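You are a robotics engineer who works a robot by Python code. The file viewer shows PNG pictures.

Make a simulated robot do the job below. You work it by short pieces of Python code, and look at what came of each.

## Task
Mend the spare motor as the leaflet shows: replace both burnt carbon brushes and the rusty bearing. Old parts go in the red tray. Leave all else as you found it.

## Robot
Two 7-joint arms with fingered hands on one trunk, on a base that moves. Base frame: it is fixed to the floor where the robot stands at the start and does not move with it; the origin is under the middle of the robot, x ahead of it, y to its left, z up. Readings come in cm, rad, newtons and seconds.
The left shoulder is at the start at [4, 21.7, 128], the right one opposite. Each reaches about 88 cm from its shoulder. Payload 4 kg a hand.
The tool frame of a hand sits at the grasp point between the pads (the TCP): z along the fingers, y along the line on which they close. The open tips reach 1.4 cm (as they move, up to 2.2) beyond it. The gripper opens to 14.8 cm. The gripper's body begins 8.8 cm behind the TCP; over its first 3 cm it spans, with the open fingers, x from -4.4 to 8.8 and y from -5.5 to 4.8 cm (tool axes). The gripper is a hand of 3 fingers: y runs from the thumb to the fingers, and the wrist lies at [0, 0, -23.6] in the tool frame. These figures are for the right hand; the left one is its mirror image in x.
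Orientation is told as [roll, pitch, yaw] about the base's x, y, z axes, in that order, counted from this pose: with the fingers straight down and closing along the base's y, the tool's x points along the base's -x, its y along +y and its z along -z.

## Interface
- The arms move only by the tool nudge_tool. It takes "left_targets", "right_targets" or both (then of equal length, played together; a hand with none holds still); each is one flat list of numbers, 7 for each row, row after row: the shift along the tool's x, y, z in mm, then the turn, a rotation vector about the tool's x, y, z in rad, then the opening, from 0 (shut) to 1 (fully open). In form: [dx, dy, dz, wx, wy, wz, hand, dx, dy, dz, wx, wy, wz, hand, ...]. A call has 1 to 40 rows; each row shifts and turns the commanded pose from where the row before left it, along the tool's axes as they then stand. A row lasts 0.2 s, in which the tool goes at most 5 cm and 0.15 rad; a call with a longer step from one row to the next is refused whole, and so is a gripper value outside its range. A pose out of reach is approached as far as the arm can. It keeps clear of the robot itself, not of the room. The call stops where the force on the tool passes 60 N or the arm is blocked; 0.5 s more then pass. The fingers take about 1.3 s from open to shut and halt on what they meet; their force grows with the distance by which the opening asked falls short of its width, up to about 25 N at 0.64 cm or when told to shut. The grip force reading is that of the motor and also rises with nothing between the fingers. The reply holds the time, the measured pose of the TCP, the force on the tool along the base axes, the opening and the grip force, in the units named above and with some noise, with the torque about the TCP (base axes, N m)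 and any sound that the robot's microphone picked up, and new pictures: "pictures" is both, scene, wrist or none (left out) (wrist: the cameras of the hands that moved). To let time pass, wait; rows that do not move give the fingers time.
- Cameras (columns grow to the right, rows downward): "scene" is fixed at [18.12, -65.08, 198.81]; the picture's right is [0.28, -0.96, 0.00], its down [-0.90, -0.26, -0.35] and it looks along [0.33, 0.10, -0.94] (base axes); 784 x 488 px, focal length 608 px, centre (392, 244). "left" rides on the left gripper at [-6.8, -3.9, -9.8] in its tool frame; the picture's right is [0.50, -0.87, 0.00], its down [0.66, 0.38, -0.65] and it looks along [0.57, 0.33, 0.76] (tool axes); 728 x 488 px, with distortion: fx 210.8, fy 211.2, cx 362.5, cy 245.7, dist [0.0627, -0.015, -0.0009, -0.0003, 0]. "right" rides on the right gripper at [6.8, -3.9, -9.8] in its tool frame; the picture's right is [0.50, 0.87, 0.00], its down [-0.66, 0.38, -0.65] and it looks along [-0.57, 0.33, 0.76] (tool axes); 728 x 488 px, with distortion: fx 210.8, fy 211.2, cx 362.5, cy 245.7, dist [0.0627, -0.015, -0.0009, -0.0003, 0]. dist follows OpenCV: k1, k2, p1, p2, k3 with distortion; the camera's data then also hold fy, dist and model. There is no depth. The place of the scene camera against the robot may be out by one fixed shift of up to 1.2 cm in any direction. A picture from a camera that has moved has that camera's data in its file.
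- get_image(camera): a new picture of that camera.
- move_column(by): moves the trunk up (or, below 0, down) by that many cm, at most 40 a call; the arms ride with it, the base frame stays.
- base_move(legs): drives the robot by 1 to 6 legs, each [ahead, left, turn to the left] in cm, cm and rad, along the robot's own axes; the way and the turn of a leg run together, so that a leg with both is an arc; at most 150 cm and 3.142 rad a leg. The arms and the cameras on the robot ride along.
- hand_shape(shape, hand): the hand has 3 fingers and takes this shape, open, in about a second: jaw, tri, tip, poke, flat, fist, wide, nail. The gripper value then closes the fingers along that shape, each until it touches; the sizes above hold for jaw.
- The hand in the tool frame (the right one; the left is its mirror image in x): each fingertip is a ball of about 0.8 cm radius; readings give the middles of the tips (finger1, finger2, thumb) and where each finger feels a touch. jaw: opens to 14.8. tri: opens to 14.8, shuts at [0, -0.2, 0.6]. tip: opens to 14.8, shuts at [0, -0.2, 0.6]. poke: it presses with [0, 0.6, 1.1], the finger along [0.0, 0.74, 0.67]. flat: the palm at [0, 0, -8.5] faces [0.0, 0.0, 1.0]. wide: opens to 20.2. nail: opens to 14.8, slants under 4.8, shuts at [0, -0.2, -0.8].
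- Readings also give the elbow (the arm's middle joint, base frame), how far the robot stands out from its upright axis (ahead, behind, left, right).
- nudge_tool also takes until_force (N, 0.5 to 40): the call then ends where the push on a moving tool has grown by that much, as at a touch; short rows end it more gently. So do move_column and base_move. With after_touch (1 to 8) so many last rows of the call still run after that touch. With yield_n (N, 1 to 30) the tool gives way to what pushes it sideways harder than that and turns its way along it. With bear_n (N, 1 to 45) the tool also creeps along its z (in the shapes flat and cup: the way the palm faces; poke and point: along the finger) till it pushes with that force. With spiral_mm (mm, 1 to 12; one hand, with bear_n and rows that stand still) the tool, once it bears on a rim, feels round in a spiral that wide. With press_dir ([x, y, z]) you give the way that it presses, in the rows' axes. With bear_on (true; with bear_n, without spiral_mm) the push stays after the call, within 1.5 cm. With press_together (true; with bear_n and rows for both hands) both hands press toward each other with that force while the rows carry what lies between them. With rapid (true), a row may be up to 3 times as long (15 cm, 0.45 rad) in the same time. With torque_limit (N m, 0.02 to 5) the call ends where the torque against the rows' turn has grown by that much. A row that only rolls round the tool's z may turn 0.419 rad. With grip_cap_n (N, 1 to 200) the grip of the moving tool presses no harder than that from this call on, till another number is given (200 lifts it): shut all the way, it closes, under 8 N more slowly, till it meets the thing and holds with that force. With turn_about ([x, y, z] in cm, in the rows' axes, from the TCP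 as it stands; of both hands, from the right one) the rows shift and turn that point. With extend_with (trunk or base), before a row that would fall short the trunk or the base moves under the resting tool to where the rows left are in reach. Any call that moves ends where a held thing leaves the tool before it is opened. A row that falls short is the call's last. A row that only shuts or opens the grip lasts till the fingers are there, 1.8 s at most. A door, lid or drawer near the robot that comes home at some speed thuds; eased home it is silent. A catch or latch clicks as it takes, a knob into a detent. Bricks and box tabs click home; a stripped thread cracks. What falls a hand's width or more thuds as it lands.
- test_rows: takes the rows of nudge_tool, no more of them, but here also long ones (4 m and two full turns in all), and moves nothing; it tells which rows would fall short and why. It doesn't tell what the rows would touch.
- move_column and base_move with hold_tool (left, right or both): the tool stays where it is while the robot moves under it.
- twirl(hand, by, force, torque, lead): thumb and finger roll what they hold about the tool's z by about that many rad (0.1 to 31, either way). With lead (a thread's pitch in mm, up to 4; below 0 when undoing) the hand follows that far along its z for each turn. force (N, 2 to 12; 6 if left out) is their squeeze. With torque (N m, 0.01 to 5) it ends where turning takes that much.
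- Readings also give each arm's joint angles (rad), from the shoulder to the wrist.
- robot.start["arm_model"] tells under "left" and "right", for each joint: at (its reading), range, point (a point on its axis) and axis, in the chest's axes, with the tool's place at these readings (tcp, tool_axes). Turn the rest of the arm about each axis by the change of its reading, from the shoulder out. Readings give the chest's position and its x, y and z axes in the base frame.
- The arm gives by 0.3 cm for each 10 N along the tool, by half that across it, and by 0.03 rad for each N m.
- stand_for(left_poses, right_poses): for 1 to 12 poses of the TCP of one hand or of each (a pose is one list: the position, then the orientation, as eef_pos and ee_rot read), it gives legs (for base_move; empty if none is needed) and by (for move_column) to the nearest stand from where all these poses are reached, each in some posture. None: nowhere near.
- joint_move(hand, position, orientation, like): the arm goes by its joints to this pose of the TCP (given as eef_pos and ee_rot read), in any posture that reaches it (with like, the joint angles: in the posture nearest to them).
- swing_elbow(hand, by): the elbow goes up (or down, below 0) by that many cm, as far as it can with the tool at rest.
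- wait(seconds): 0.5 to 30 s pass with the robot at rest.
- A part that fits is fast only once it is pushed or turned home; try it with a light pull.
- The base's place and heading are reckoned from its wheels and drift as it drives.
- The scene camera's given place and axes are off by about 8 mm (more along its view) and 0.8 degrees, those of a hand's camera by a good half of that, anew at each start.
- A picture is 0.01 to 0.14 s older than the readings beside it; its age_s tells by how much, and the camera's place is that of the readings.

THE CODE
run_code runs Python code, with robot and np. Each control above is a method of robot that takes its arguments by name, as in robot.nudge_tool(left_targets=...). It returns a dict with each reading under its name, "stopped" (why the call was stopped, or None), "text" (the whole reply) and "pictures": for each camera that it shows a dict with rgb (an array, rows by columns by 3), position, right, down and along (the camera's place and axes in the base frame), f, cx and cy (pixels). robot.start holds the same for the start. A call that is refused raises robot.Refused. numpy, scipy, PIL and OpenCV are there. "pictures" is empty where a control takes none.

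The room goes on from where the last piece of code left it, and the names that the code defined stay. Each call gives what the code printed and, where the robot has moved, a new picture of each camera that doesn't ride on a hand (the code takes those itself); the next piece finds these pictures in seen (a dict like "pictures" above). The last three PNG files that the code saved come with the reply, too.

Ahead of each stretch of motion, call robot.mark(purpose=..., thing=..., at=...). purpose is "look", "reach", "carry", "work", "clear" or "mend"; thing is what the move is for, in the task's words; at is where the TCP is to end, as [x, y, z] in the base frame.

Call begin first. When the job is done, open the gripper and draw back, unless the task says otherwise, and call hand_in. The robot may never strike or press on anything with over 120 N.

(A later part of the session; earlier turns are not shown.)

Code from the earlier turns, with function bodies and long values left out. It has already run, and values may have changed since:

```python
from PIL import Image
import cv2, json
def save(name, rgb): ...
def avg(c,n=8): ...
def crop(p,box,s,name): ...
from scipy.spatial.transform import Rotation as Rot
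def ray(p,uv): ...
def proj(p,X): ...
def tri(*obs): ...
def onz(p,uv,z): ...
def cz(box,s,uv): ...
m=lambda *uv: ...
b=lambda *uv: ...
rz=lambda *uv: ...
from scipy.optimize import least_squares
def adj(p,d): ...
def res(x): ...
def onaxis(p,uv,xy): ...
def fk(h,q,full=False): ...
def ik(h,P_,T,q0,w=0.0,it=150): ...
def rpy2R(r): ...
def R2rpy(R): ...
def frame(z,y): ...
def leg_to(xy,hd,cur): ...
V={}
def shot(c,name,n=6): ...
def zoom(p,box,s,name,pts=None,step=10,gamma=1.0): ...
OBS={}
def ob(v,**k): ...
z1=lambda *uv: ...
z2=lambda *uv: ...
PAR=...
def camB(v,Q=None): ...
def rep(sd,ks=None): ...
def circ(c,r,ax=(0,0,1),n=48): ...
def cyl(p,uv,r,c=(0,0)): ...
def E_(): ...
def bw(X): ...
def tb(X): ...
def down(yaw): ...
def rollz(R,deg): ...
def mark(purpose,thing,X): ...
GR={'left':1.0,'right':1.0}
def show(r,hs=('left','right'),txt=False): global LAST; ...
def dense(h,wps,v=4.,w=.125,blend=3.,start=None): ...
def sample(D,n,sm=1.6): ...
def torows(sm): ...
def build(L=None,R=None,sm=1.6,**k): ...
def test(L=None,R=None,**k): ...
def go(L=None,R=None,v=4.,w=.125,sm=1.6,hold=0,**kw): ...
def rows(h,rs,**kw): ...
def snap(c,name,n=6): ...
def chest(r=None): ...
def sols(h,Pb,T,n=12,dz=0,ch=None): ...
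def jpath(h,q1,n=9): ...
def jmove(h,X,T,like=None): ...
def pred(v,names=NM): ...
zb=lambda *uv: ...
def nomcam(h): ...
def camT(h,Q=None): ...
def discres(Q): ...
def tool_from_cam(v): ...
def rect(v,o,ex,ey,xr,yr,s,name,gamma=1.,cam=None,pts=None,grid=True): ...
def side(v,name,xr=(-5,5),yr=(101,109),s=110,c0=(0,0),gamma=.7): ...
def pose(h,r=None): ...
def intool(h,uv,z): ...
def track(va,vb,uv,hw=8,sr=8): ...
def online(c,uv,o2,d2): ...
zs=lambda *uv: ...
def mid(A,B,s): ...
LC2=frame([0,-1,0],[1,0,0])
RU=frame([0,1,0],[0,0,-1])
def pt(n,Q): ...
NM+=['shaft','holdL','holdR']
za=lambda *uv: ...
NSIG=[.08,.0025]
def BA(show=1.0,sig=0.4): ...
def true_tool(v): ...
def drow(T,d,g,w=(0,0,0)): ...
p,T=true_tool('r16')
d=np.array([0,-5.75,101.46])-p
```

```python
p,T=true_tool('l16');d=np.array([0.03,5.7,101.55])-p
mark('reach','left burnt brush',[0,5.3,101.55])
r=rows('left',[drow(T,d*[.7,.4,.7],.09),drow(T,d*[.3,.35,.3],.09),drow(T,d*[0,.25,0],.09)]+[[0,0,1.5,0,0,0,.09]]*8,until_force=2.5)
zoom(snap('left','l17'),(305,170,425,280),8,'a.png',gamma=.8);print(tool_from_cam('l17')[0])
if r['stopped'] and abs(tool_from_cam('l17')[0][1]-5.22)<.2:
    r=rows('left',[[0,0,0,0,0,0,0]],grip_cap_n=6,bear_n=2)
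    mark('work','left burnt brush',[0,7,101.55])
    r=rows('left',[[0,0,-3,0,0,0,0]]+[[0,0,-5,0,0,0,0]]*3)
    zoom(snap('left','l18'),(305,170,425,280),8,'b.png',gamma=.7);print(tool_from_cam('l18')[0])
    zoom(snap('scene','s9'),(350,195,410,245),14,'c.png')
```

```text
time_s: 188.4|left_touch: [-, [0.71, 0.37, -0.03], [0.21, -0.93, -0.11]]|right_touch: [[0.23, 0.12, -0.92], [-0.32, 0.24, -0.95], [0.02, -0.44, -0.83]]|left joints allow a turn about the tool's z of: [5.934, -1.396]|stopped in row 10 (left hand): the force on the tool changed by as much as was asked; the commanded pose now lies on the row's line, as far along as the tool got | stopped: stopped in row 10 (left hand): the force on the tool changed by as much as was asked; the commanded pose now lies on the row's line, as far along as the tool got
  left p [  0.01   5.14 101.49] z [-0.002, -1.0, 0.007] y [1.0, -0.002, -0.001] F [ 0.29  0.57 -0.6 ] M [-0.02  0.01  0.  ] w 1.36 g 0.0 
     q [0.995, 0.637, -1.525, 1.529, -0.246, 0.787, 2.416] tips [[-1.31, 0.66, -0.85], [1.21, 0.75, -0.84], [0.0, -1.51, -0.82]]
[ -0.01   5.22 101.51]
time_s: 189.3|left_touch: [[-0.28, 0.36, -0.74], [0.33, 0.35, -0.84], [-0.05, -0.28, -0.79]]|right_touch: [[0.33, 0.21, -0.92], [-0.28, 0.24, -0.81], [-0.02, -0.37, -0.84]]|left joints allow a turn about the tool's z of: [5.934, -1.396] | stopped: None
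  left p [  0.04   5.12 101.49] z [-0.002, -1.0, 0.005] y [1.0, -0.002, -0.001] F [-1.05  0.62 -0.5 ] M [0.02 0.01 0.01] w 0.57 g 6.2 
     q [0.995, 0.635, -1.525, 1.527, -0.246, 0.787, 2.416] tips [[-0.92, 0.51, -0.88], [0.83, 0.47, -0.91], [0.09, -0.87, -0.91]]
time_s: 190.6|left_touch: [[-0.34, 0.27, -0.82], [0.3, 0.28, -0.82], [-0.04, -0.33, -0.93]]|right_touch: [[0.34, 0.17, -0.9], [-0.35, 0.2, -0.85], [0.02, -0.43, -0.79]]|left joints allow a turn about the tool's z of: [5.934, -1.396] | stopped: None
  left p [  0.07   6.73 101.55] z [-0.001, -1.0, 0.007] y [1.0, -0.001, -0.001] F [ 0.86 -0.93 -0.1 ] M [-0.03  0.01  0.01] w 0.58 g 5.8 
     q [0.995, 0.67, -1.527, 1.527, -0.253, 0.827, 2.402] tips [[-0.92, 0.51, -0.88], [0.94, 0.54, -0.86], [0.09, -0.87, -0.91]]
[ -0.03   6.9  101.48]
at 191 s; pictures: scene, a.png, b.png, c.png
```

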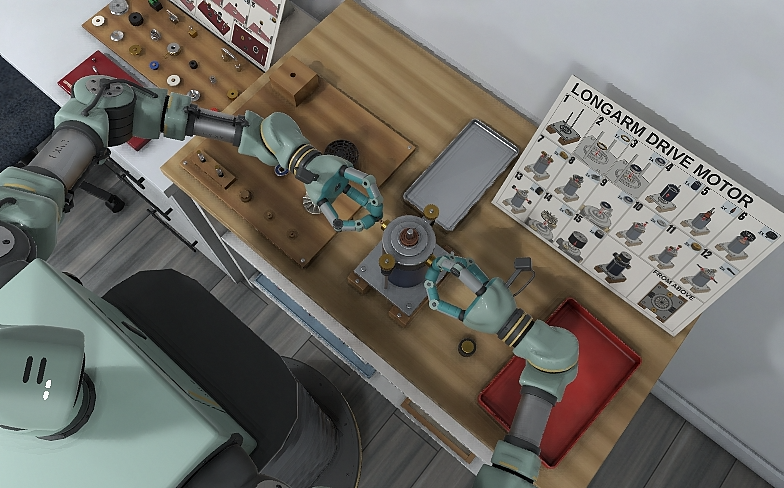

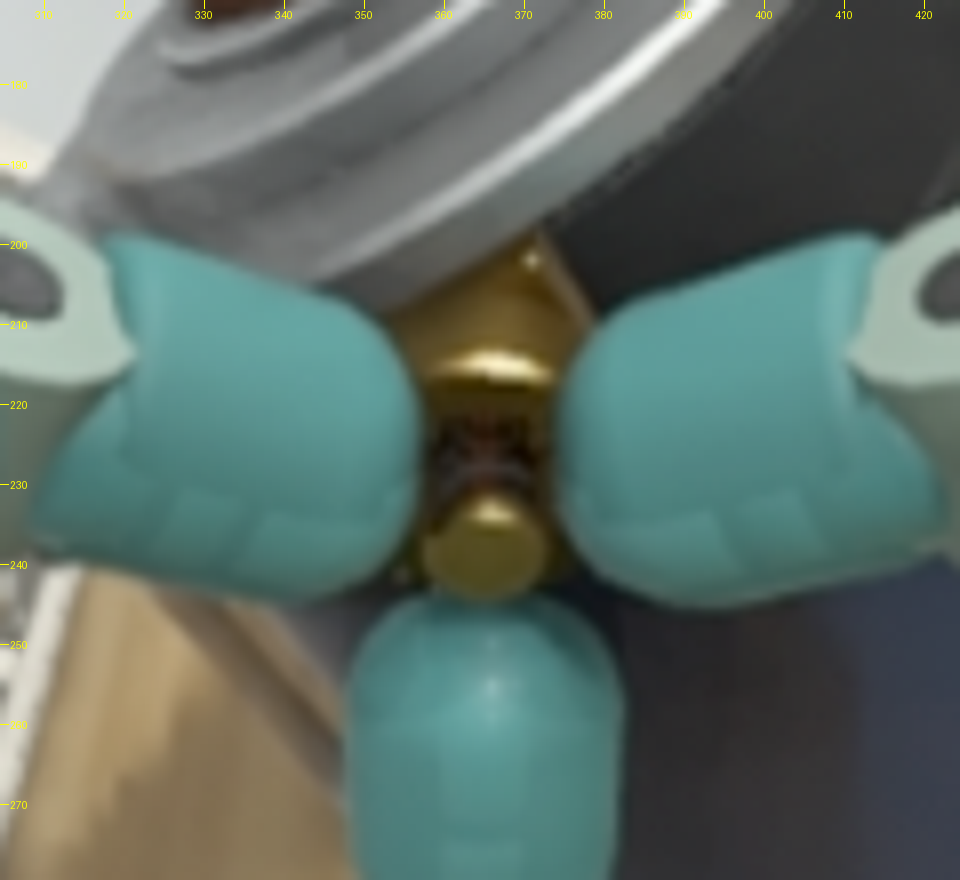

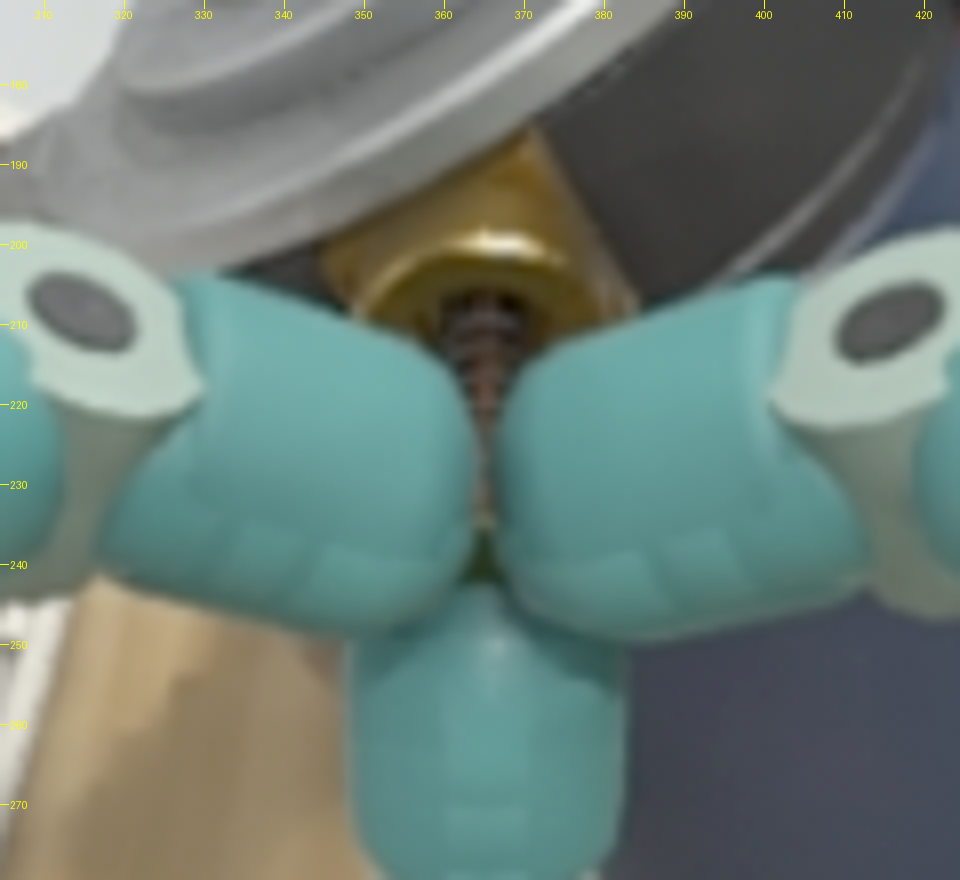

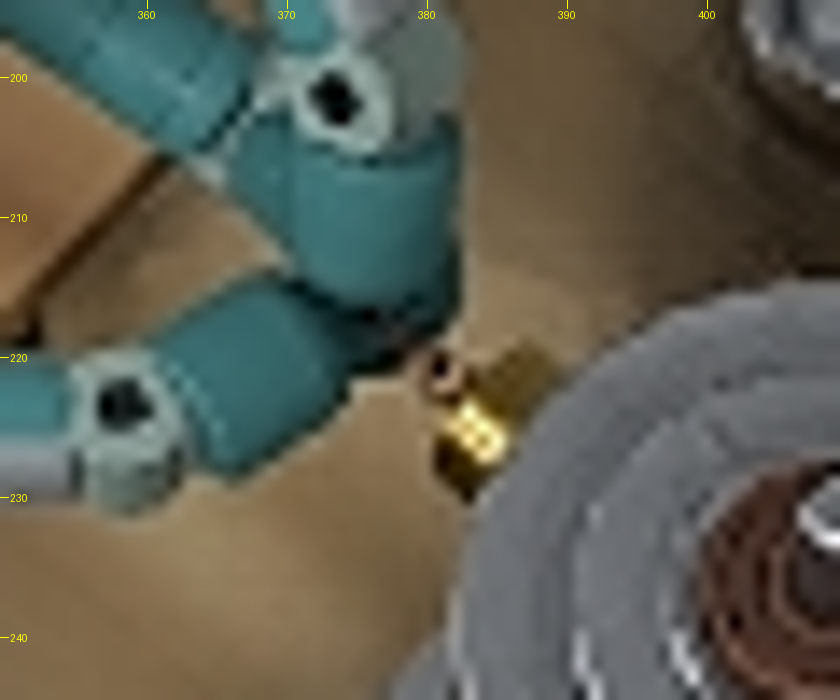

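```python
mark('work','left burnt brush',[0,11,101.55])
r=rows('left',[[0,0,0,0,0,0,.095],[0,0,5,0,0,0,.095],[0,0,5,0,0,0,.095],[0,0,0,0,0,0,.095],[0,0,0,0,0,0,0]],grip_cap_n=6)
mark('work','burnt brushes',[0,10.5,101.55])
rr=[0,0,-4,0,0,0,0]+[0,0,-8,0,0,0,0]*5+[0,0,-4,0,0,0,0]
r=show(robot.nudge_tool(left_targets=rr,right_targets=rr));GR.update(left=0.,right=0.)
for h,n in(('left','l19'),('right','r20')):zoom(snap(h,n),(300,160,430,280),8,h+'.png',gamma=.7);print(tool_from_cam(n)[0])
zoom(snap('scene','s10'),(345,185,475,300),9,'a.png')
```

```text
time_s: 193.4|left_mean force: [-0.12, -0.06, -0.07]|left_touch: [[-0.34, 0.27, -0.96], [0.37, 0.26, -0.91], [-0.02, -0.37, -0.9]]|right_mean force: [0.0, -0.19, 0.26]|right_touch: [[0.3, 0.22, -0.77], [-0.15, 0.35, -0.89], [0.03, -0.34, -0.71]]|left joints allow a turn about the tool's z of: [5.934, -1.396] | stopped: None
  left p [  0.15   5.93 101.57] z [-0.0, -1.0, 0.008] y [1.0, -0.0, -0.001] F [-0.51  0.65 -0.5 ] M [ 0.01 -0.02 -0.01] w 0.58 g 6.0 
     q [0.997, 0.651, -1.527, 1.531, -0.246, 0.803, 2.41] tips [[-0.78, 0.47, -0.87], [0.94, 0.54, -0.86], [-0.03, -0.96, -0.87]]
time_s: 195.5|left_touch: [[-0.28, 0.33, -0.89], [0.33, 0.18, -0.9], [0.01, -0.44, -0.92]]|right_touch: [[0.32, 0.21, -0.91], [-0.28, 0.22, -0.93], [-0.02, -0.4, -0.86]]|left joints allow a turn about the tool's z of: [5.934, -1.396]|right joints allow a turn about the tool's z of: [5.934, -0.873] | stopped: None
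  left p [  0.19  10.66 101.44] z [-0.004, -1.0, 0.007] y [1.0, -0.004, -0.001] F [-0.62  0.16  0.3 ] M [-0.02  0.    0.  ] w 0.57 g 5.7 
     q [0.997, 0.74, -1.529, 1.515, -0.272, 0.925, 2.367] tips [[-0.78, 0.47, -0.87], [0.94, 0.54, -0.86], [-0.03, -0.96, -0.87]]
  right p [ -0.09 -10.56 101.35] z [0.001, 1.0, 0.0] y [-0.002, 0.0, -1.0] F [-0.86  0.93 -0.2 ] M [ 0.01 -0.03 -0.04] w 0.5 g 5.8 
     q [0.524, 0.728, -0.548, 1.302, -1.206, 1.651, -2.121] tips [[0.87, 0.48, -0.9], [-0.77, 0.5, -0.87], [-0.03, -0.96, -0.91]]
[  0.05  10.72 101.35]
[ -0.06 -10.31 101.43]
at 196 s; pictures: scene, left.png, right.png, a.png
```

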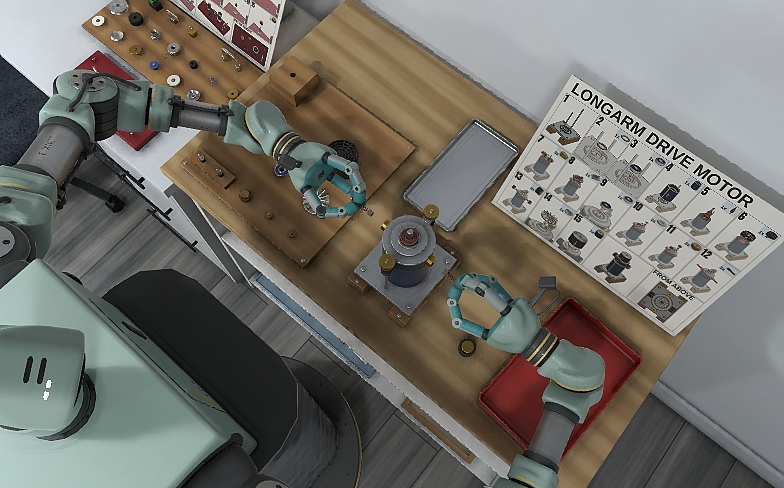

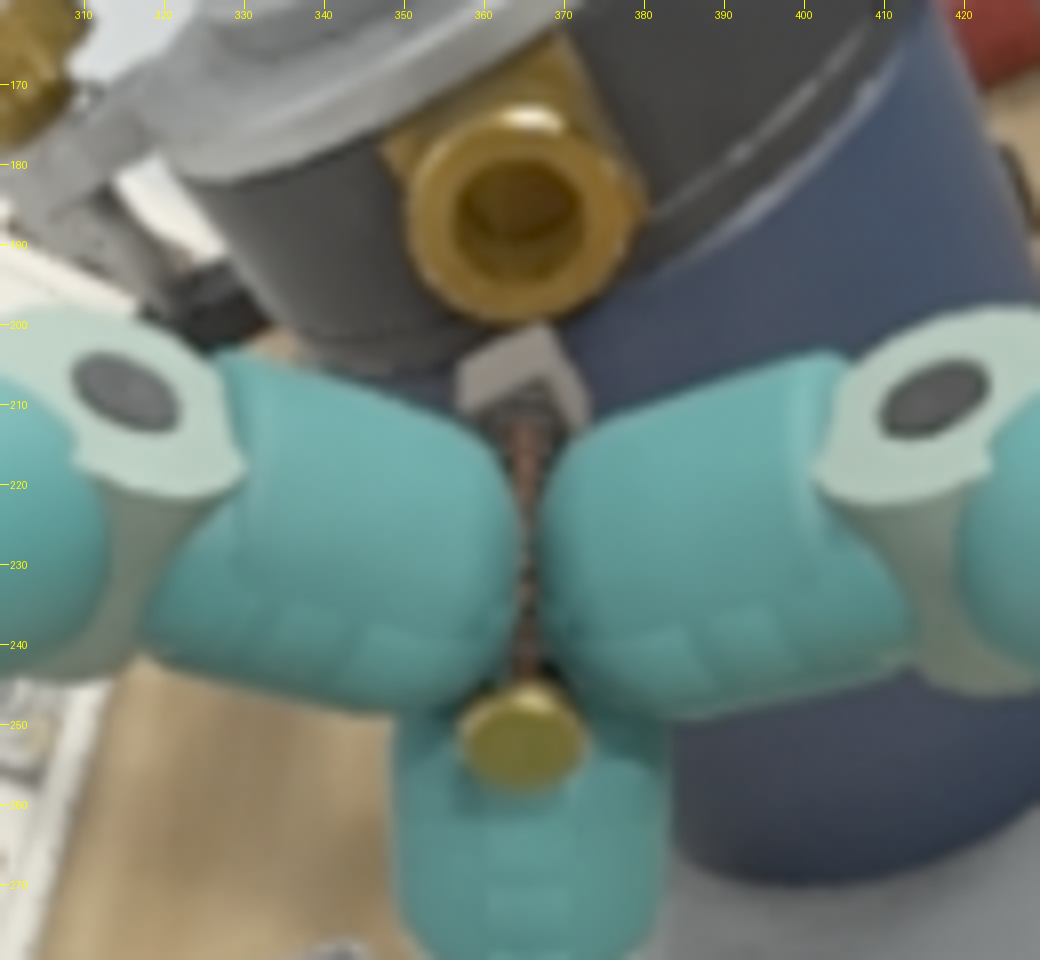

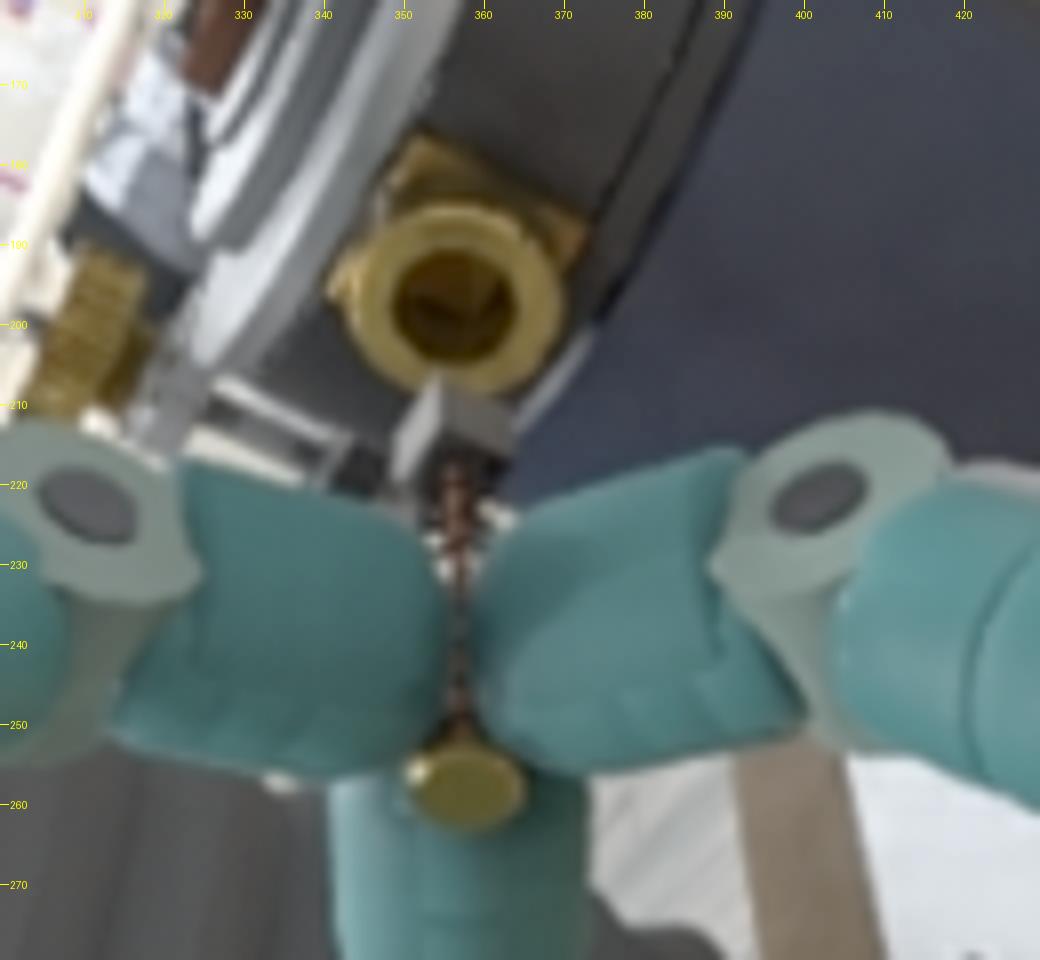

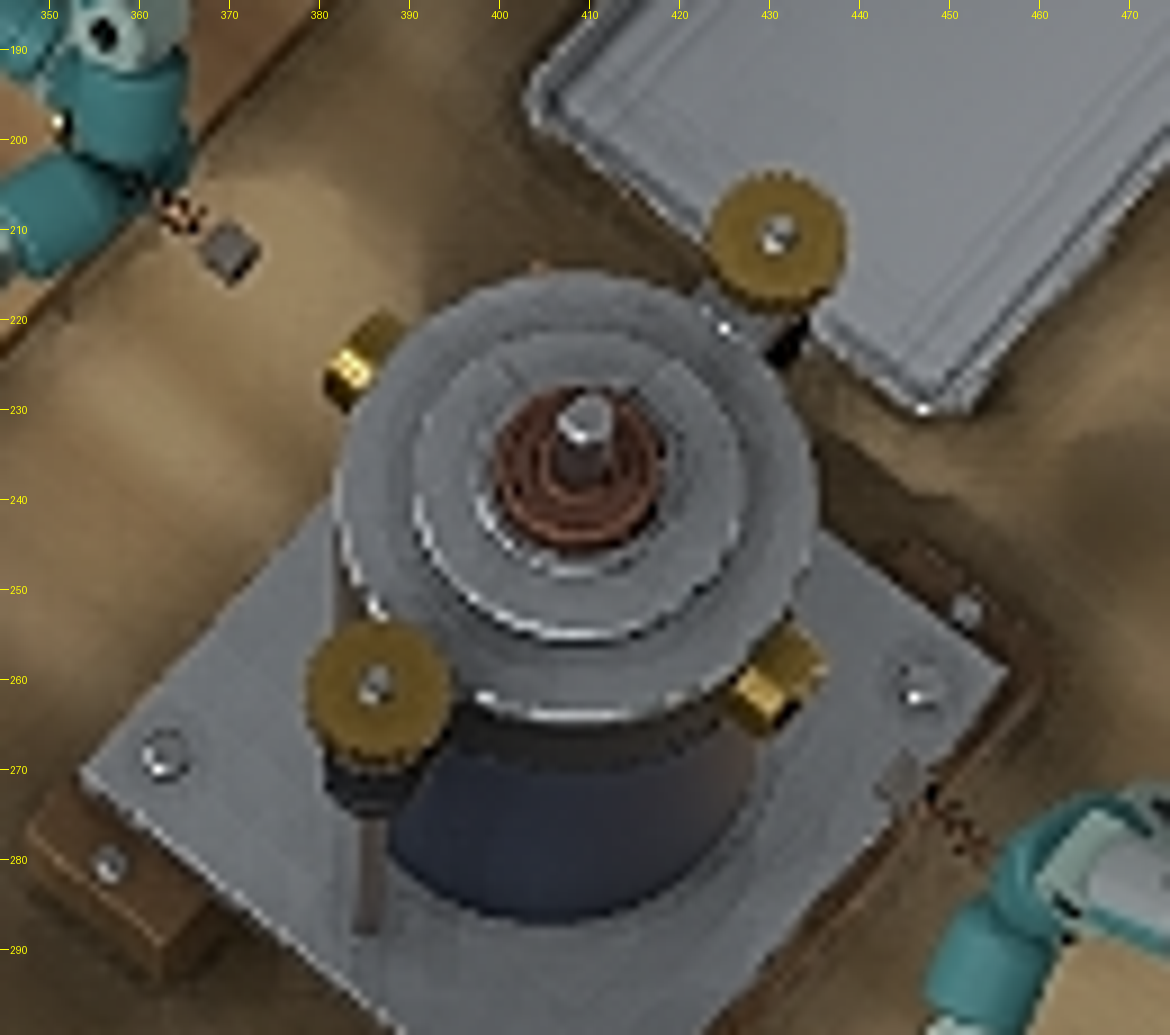

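```python
snap('left','l19',24);snap('right','r20',24)
za=lambda *uv:cz((300,160),8,uv)
ob('l19',holdL=za(520,222));ob('r20',holdR=za(455,305))
def locate(v,sig=.35):
    l=[(n,uv) for (k,n),uv in OBS.items() if k==v];X=np.array([pt(n,PAR) for n,_ in l]);U=np.array([uv for _,uv in l])
    def f(x):
        PAR['n_'+v]=x;return np.r_[((proj(camB(v),X)-U)/sig).ravel(),x[:3]/NSIG[0],x[3:]/NSIG[1]]
    so=least_squares(f,np.zeros(6));PAR['n_'+v]=so.x;print(v,'n',so.x[:3],np.degrees(so.x[3:]),'res',(f(so.x)[:-6]*sig).round(1),'tool',true_tool(v)[0]);return true_tool(v)
locate('l19');locate('r20')
def box(c,hx,hz,y0,y1,n=8):
    P_=[]
    for y in(y0,y1):
        for t in np.linspace(-1,1,n):P_+=[[c[0]+t*hx,y,c[1]+hz],[c[0]+t*hx,y,c[1]-hz],[c[0]+hx,y,c[1]+t*hz],[c[0]-hx,y,c[1]+t*hz]]
    return np.array(P_)
def enh(v,box_,s,lo,hi):
    a=V[v]['rgb'][box_[1]:box_[3],box_[0]:box_[2]].astype(float);a=np.clip((a-lo)/(hi-lo),0,1)*255;return cv2.resize(a.astype(np.uint8),None,fx=s,fy=s,interpolation=cv2.INTER_CUBIC)
save('a.png',np.hstack([enh('l19',(347,170,383,206),18,15,110),enh('r20',(339,180,375,216),18,5,80)]))
c=camT('left');print('L term',online(c,za(522,744),[0,0,0],[0,0,1]));c=camT('right');print('R term',online(c,za(467,789),[0,0,0],[0,0,1]))
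ims=[rect('s10',[0,0,101.45],[0,-1,0],[1,0,0],(-12,-4),(-1.5,1.5),120,None),rect('s10',[0,0,101.45],[0,-1,0],[1,0,0],(4,12),(-1.5,1.5),120,None)]
save('b.png',np.vstack([np.array(i) for i in ims]))
```

```text
l19 n [-0.04 -0.03  0.1 ] [-0.09  0.03 -0.03] res [-0.  -0.1] tool [  0.03  10.66 101.46]
r20 n [ 0.08 -0.01 -0.04] [-0.04 -0.02 -0.07] res [ 0.1 -0.1] tool [  0.03 -10.28 101.38]
L term (array([ 0.  ,  0.  , -1.89]), np.float64(0.03775208520300806))
R term (array([ 0.  ,  0.  , -1.78]), np.float64(0.037636094725386135))
at 196 s; pictures: a.png, b.png
```

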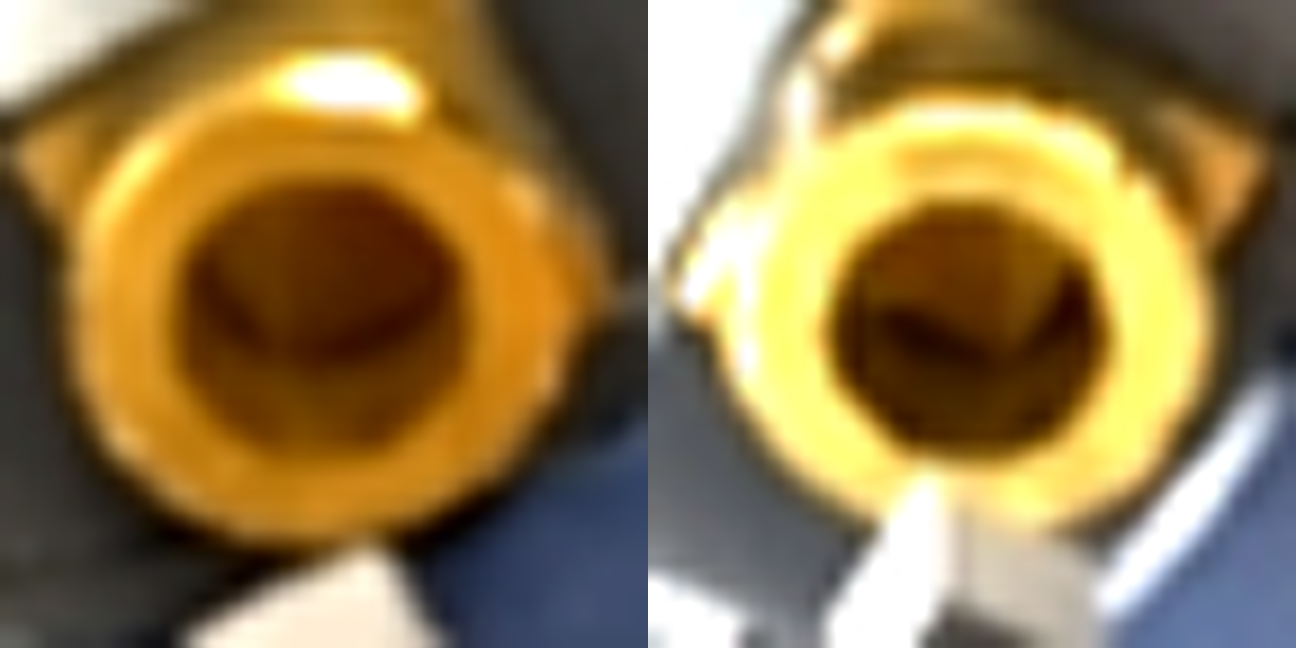

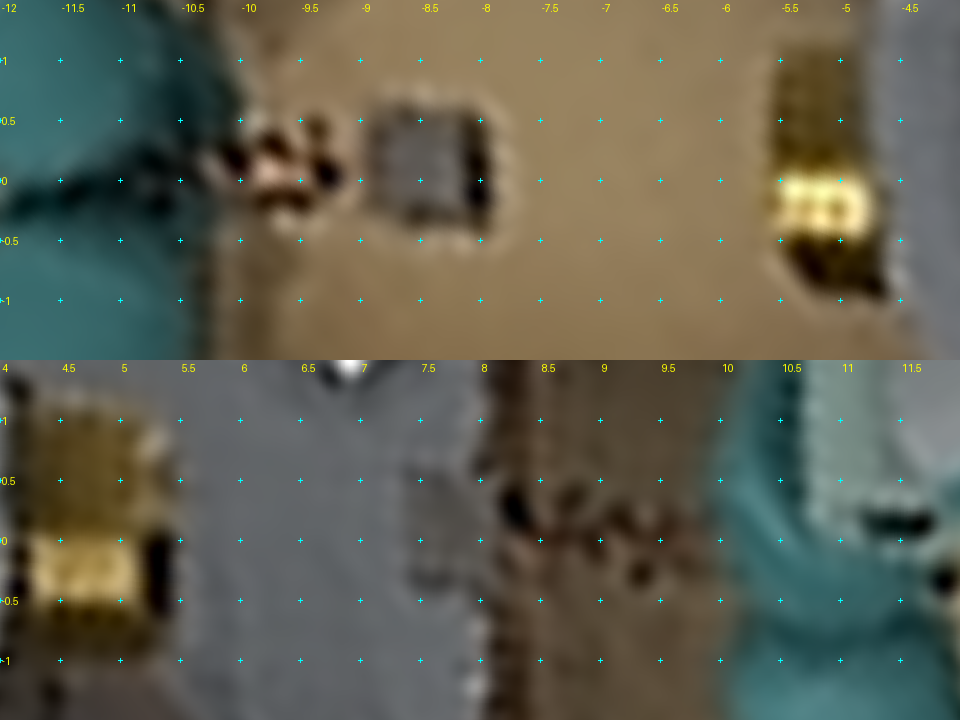

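```python
def tbox(hx,hy,z0,z1,c=(0,0),roll=0,n=6):
    P_=[]
    for z in(z0,z1):
        for t in np.linspace(-1,1,n):P_+=[[t*hx,hy,z],[t*hx,-hy,z],[hx,t*hy,z],[-hx,t*hy,z]]
    return np.array(P_)@Rot.from_euler('z',roll,degrees=True).as_matrix().T+[c[0],c[1],0]
zoom(V['l19'],(345,185,385,225),18,'a.png',proj(camT('left'),tbox(.4,.4,1.9,2.7)),gamma=.7)
zoom(V['r20'],(336,192,376,232),18,'b.png',proj(camT('right'),tbox(.4,.4,2.0,2.8)),gamma=.7)
save('a.png',np.hstack([np.array(Image.open('a.png')),np.array(Image.open('b.png'))]))
c0,Rc0=chest()
for yb,hd in[(-18,0),(-22,0),(-10,-20),(0,-35)]:
    ch=(np.array([-48,yb,128.]),Rot.from_euler('z',hd,degrees=True).as_matrix());print('stand',yb,hd)
    sols('left',[-5,-30.5,90],down(170),1,ch=ch);sols('left',[0,0,105],down(180),1,ch=ch)
for xb,yb,hd in[(-46,22,0),(-46,26,0),(-47,15,15),(-47,20,10)]:
    ch=(np.array([xb,yb,124.]),Rot.from_euler('z',hd,degrees=True).as_matrix());print('standB',xb,yb,hd)
    for nm,h,X,T in[('R brush','right',[-8.5,39.8,90.5],down(-90)),('R hold','right',[0,-11,101.5],RU),('R cowl','right',[9,23.6,90],down(-120)),('L hold','left',[0,5,101.5],LC2),('L brush','left',[-8.5,44.8,90.5],down(180))]:
        print(' ',nm,end='');o=sols(h,X,T,1,ch=ch)
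        if not o:print(' none')
```

```text
stand -18 0
    [ 1.37 -0.13 -1.79  1.34 -2.2   1.6   2.44] 0.26955865643456656 [ -9.48  -3.79 120.38]
    [ 1.71  0.66 -1.76  1.82 -2.02  1.74  2.19] 0.6897212396858694 [-14.    23.95 131.8 ]
stand -22 0
    [ 1.37 -0.02 -1.79  1.48 -2.23  1.6   2.46] 0.3832435404628083 [ -8.83  -3.68 120.34]
    [ 1.71  0.75 -1.77  1.83 -2.03  1.75  2.1 ] 0.6820956964228295 [-15.98  22.7  131.62]
stand -10 -20
    [ 1.34  0.07 -1.72  1.4  -2.26  1.65  2.62] 0.3803236166752857 [ -3.86  -3.24 119.51]
    [ 1.63  0.94 -1.63  2.08 -2.14  1.87  2.46] 0.4290695278266634 [ -5.29  27.41 129.25]
stand 0 -35
    [ 1.35  0.12 -1.69  1.25 -2.23  1.63  2.68] 0.3249956472689095 [ -2.53  -3.37 119.69]
    [ 1.53  1.02 -1.5   2.17 -2.22  1.97  2.68] 0.32474930757766307 [  2.14  27.82 127.32]
standB -46 22 0
  R brush    [ 1.54 -0.27 -1.87  1.43 -2.    1.52 -1.88] 0.13329571531572865 [ -8.06  13.06 122.14]
  R hold    [ 0.66  0.94 -0.66  0.99 -1.22  2.13 -2.48] 0.5222514263376379 [-26.43 -27.89 107.65]
  R cowl    [ 1.52  0.06 -1.87  1.15 -1.93  1.51 -1.97] 0.4590310900989412 [ -5.93   1.38 121.53]
  L hold    [ 1.25  0.32 -1.84  1.55  0.51  0.5   2.02] 0.7259117711035121 [ -8.99  52.81 112.09]
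  L brush    [ 1.35  0.9  -1.66  2.2  -2.37  1.74  2.36] 0.3148498091695684 [-18.09  70.69 118.3 ]
standB -46 26 0
  R brush    [ 1.56 -0.16 -1.89  1.58 -2.01  1.48 -1.83] 0.2384919898362944 [ -6.9   13.36 122.92]
  R hold    [ 0.81  0.95 -0.88  0.76 -1.28  2.37 -2.74] 0.2597644696976662 [-24.47 -23.87 109.78]
  R cowl    [ 1.53  0.16 -1.88  1.25 -1.94  1.49 -1.97] 0.5624801939346192 [ -6.02   1.58 121.92]
  L hold    [ 1.24  0.22 -1.82  1.48  0.55  0.46  2.01] 0.6263786254129817 [ -8.42  53.22 111.59]
  L brush    [ 1.34  0.79 -1.65  2.19 -2.39  1.77  2.45] 0.31980271324477183 [-15.3   71.66 117.59]
standB -47 15 15
  R brush    [ 1.54 -0.17 -1.87  1.34 -1.97  1.51 -1.81] 0.23100773310077743 [ -6.14  13.15 122.1 ]
  R hold    [-0.04  1.    0.08  1.4  -1.13  1.81 -2.2 ] 0.8062675252333591 [-27.74 -34.04 104.72]
  R cowl    [ 1.52  0.23 -1.87  1.25 -1.95  1.51 -1.78] 0.63565466665012 [ -1.7   -0.88 121.71]
  L hold    [ 1.3   0.13 -1.92  1.31  0.18  0.81  2.23] 0.5350128121917017 [-15.98  48.13 113.42]
  L brush    [ 1.48  0.7  -1.79  1.91 -2.2   1.6   2.07] 0.6048483783126553 [-26.14  65.35 120.89]
standB -47 20 10
  R brush    [ 1.55 -0.13 -1.89  1.47 -1.99  1.49 -1.79] 0.268229153191873 [ -5.89  13.34 122.62]
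  R hold    [ 0.24  1.05 -0.21  1.17 -1.17  2.01 -2.37] 0.6292573137399624 [-27.08 -29.99 106.62]
  R cowl    [ 1.53  0.24 -1.87  1.28 -1.95  1.5  -1.85] 0.6444106163737284 [ -3.24  -0.09 121.87]
  L hold    [ 1.29  0.13 -1.9   1.35  0.32  0.68  2.17] 0.5339449397105911 [-13.3   50.23 113.08]
  L brush    [ 1.45  0.71 -1.75  2.01 -2.26  1.65  2.23] 0.5018999672841344 [-22.11  68.47 119.93]
at 196 s; pictures: b.png, a.png
```

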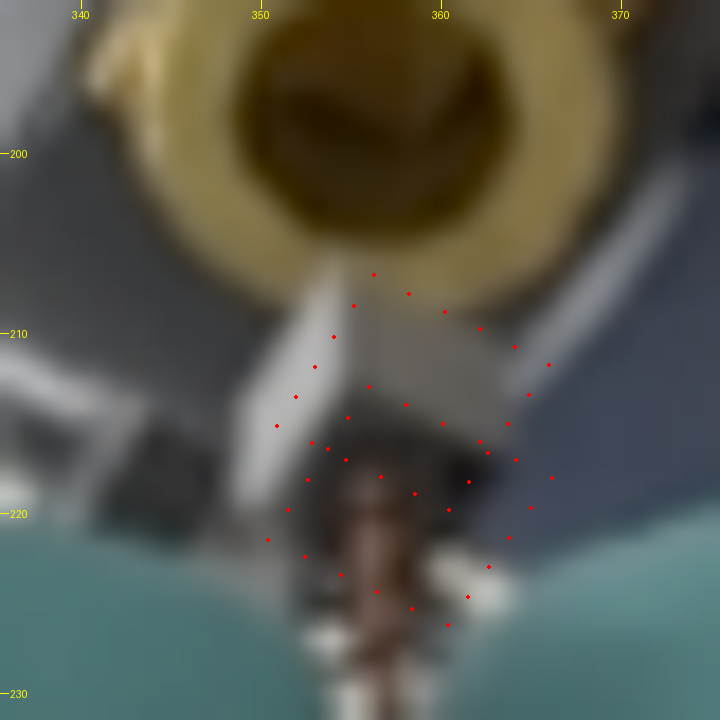

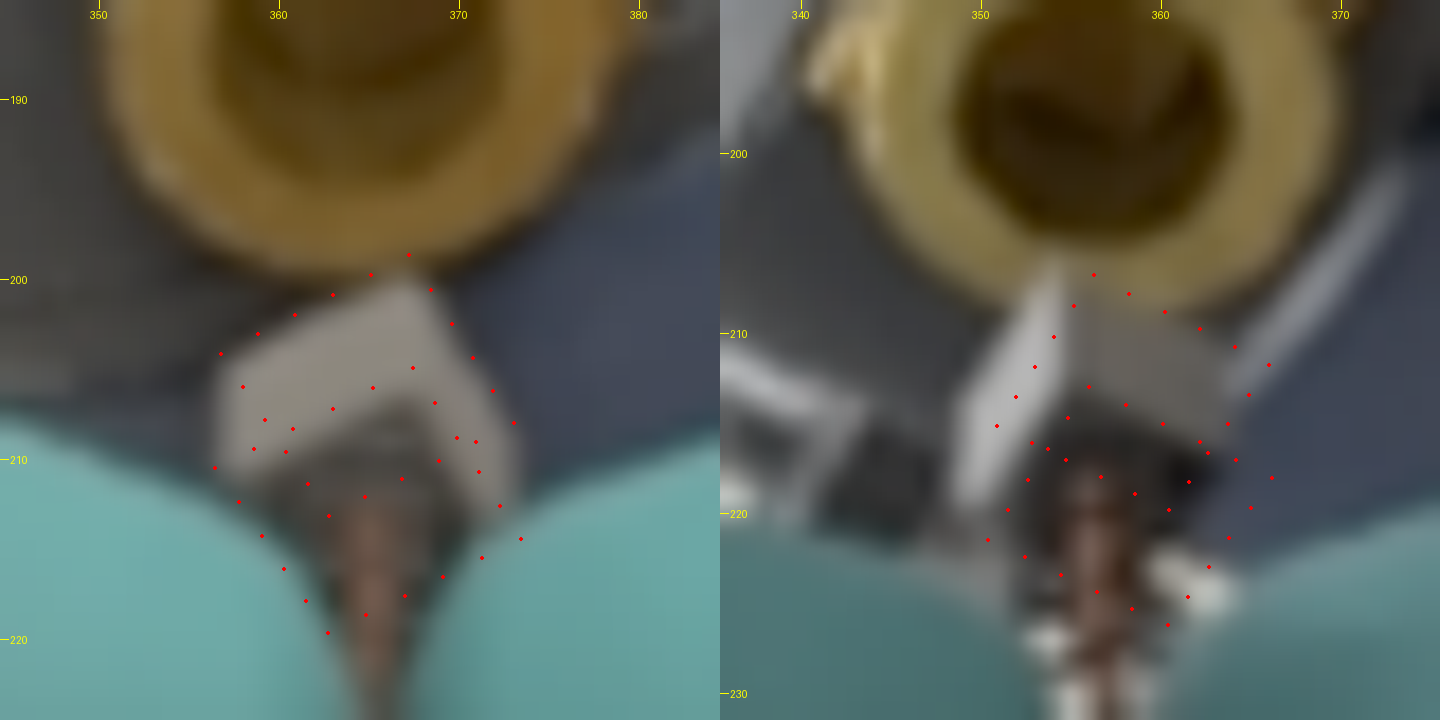

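```python
Rt=mid(RU,down(180),72/90)
Lt=Rot.from_euler('x',-18,degrees=True).as_matrix()@down(180)
Lw=[([-1,14,104],None),([-4,19,113],Lt)];Rw=[([0,-14,102],None),([3,-32,98],Rt),([3,-34,90.6],None)]
a,n=build(Lw,Rw);t=robot.test_rows(**a)['text'];print(t)
if 'every row is in reach' in t:
    mark('carry','burnt brushes',[3,-34,89.1]);go(Lw,Rw)
    T=pose('right')[1];r=rows('right',[drow(T,[0,0,-.25],0)]*8,until_force=1.2)
    zoom(snap('right','r21'),(230,100,500,330),4,'right.png',gamma=.8);print(tool_from_cam('r21')[0])
    zoom(snap('left','l20'),(230,100,500,330),4,'left.png',gamma=.8)
```

```text
every row is in reach
left fingertips at the last pose, as now bent (base frame): [[57.4, -41.1, 114.2], [59.0, -41.8, 114.2], [58.8, -40.1, 113.7]]
right fingertips at the last pose, as now bent (base frame): [[43.2, -93.6, 91.3], [41.6, -92.9, 91.3], [43.0, -91.9, 91.8]]
time_s: 199.9|left_touch: [[-0.38, 0.29, -0.86], [0.32, 0.18, -0.82], [0.02, -0.31, -0.85]]|right_touch: [[0.35, 0.15, -0.9], [-0.29, 0.19, -0.94], [0.04, -0.45, -0.94]]|left joints allow a turn about the tool's z of: [5.236, -0.873]|right joints allow a turn about the tool's z of: [5.236, -1.047] | stopped: None
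  left p [ -4.    18.97 113.14] z [0.002, -0.308, -0.951] y [0.002, -0.951, 0.308] F [-0.17  0.36 -0.5 ] M [-0.01 -0.03  0.  ] w 0.5 g 5.7 
     q [2.037, 0.712, -1.948, 2.019, -1.518, 1.267, 2.405] tips [[-0.78, 0.47, -0.87], [0.88, 0.37, -0.76], [0.02, -0.89, -0.85]]
  right p [  2.84 -34.26  90.61] z [-0.001, 0.309, -0.951] y [-0.002, -0.951, -0.309] F [-0.19 -0.31 -0.2 ] M [-0.   -0.01 -0.04] w 0.5 g 5.7 
     q [0.984, 0.99, -1.065, 1.225, -2.07, 1.703, -1.97] tips [[0.87, 0.48, -0.9], [-0.77, 0.5, -0.87], [-0.03, -0.96, -0.91]]
time_s: 201.9|left_touch: [[-0.3, 0.33, -0.91], [0.3, 0.33, -0.91], [0.03, -0.24, -0.87]]|right_touch: [[0.31, 0.33, -0.9], [-0.27, 0.28, -0.9], [0.01, -0.39, -0.85]]|right joints allow a turn about the tool's z of: [5.236, -1.047]|stopped in row 8 (right hand): the force on the tool changed by as much as was asked; the commanded pose now lies on the row's line, as far along as the tool got | stopped: stopped in row 8 (right hand): the force on the tool changed by as much as was asked; the commanded pose now lies on the row's line, as far along as the tool got
  right p [  3.05 -34.19  89.24] z [-0.001, 0.309, -0.951] y [-0.002, -0.951, -0.309] F [-0.99  0.98  1.3 ] M [-0.01 -0.04  0.  ] w 0.51 g 6.3 
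     q [0.967, 0.97, -1.066, 1.192, -2.065, 1.676, -1.979] tips [[0.86, 0.45, -0.89], [-0.77, 0.5, -0.87], [-0.03, -0.96, -0.91]]
[  3.06 -34.11  89.21]
at 202 s; pictures: scene, right.png, left.png
```

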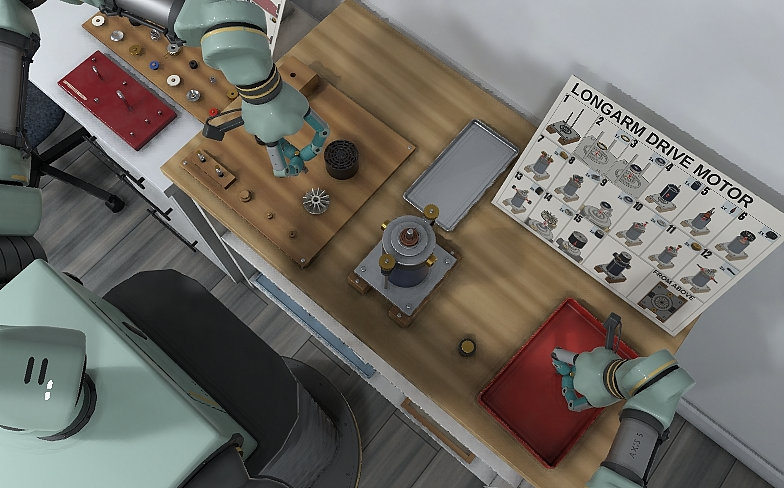

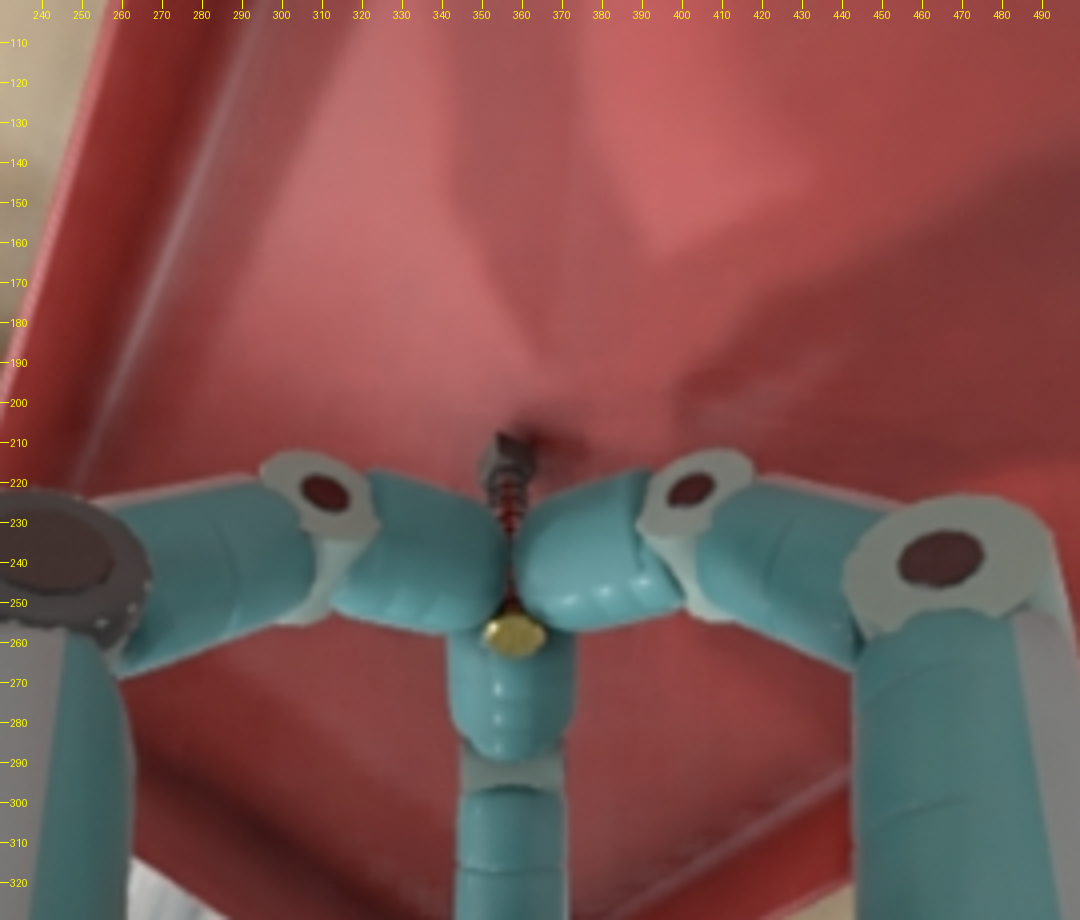

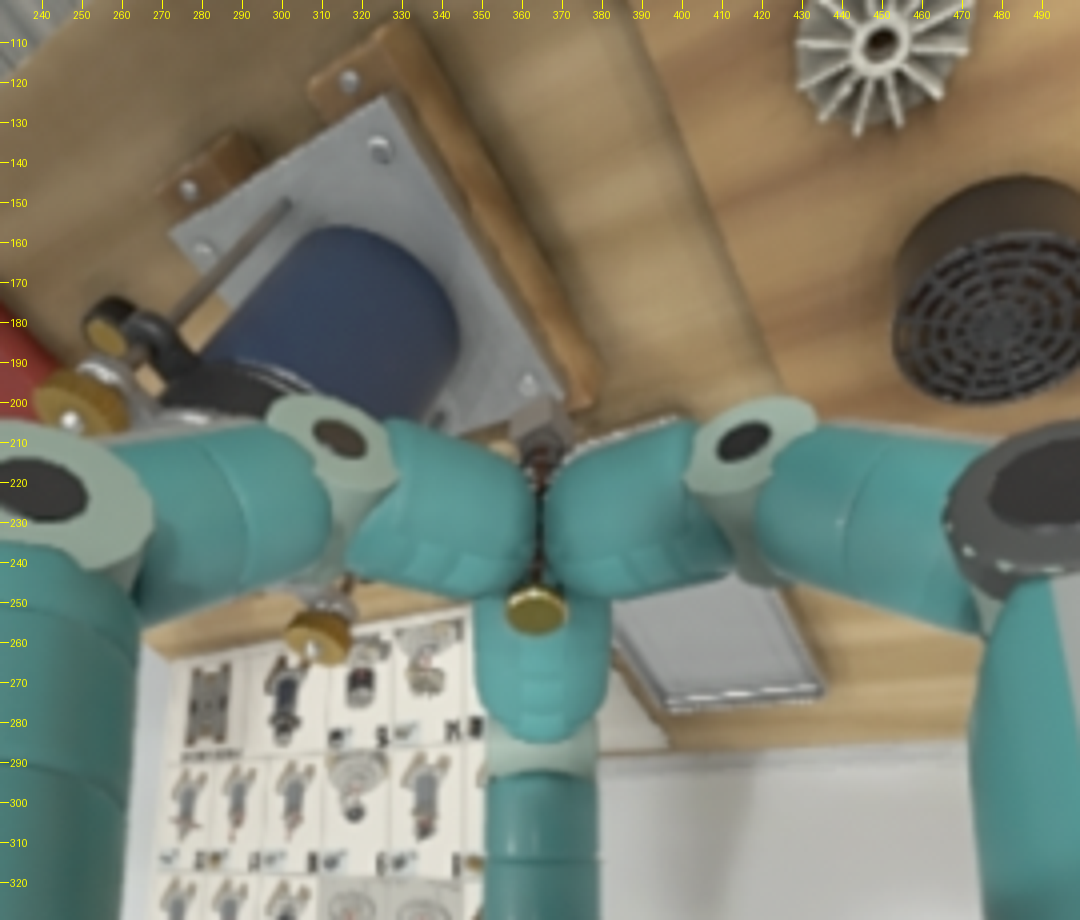

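```python
mark('clear','right burnt brush',[3,-34,94])
rows('right',[[0,0,0,0,0,0,.27]])
Rw=[([3,-34.5,95],None),([1,-20,109],down(180)),([0,-4,110],None),([0,0,108.6],None)]
a,n=build(None,Rw);t=robot.test_rows(**a)['text'];print(t)
if 'every row is in reach' in t:
    mark('reach','rusty bearing',[0,0,108.6]);go(None,Rw,hold=1)
    zoom(snap('right','r22'),(230,40,500,300),5,'right.png',pred('r22',NM),gamma=.8);print(tool_from_cam('r22')[0])
```

```text
time_s: 203.5|left_mean force: [0.23, 0.07, -0.02]|left_touch: [[-0.32, 0.28, -0.89], [0.26, 0.39, -0.93], [0.05, -0.32, -0.9]]|right_mean force: [0.1, -0.15, 0.52]|right joints allow a turn about the tool's z of: [5.236, -1.047] | stopped: None
  right p [  3.02 -34.18  89.24] z [-0.001, 0.309, -0.951] y [-0.002, -0.951, -0.309] F [-0.65  0.7   0.1 ] M [ 0.01 -0.02  0.  ] w 3.82 g 0.0 
     q [0.967, 0.97, -1.066, 1.194, -2.065, 1.676, -1.979] tips [[2.35, 1.38, -0.77], [-2.4, 1.39, -0.82], [0.04, -2.75, -0.79]]
every row is in reach
right fingertips at the last pose, as now bent (base frame): [[55.6, -62.4, 109.4], [51.2, -60.5, 109.4], [55.1, -57.6, 109.4]]
time_s: 207.6|left_touch: [[-0.33, 0.29, -0.93], [0.32, 0.29, -0.91], [0.02, -0.26, -0.94]]|right joints allow a turn about the tool's z of: [4.363, -2.094] | stopped: None
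  right p [ -0.02   0.08 108.78] z [-0.003, 0.001, -1.0] y [-0.001, -1.0, -0.001] F [-0.9  -0.19  0.2 ] M [-0.01 -0.    0.01] w 3.82 g 0.1 
     q [1.501, 0.4, -1.306, 1.77, -2.423, 2.288, -1.056] tips [[2.35, 1.38, -0.77], [-2.4, 1.39, -0.82], [0.04, -2.75, -0.79]]
[ -0.2    0.23 108.71]
at 208 s; pictures: scene, right.png
```

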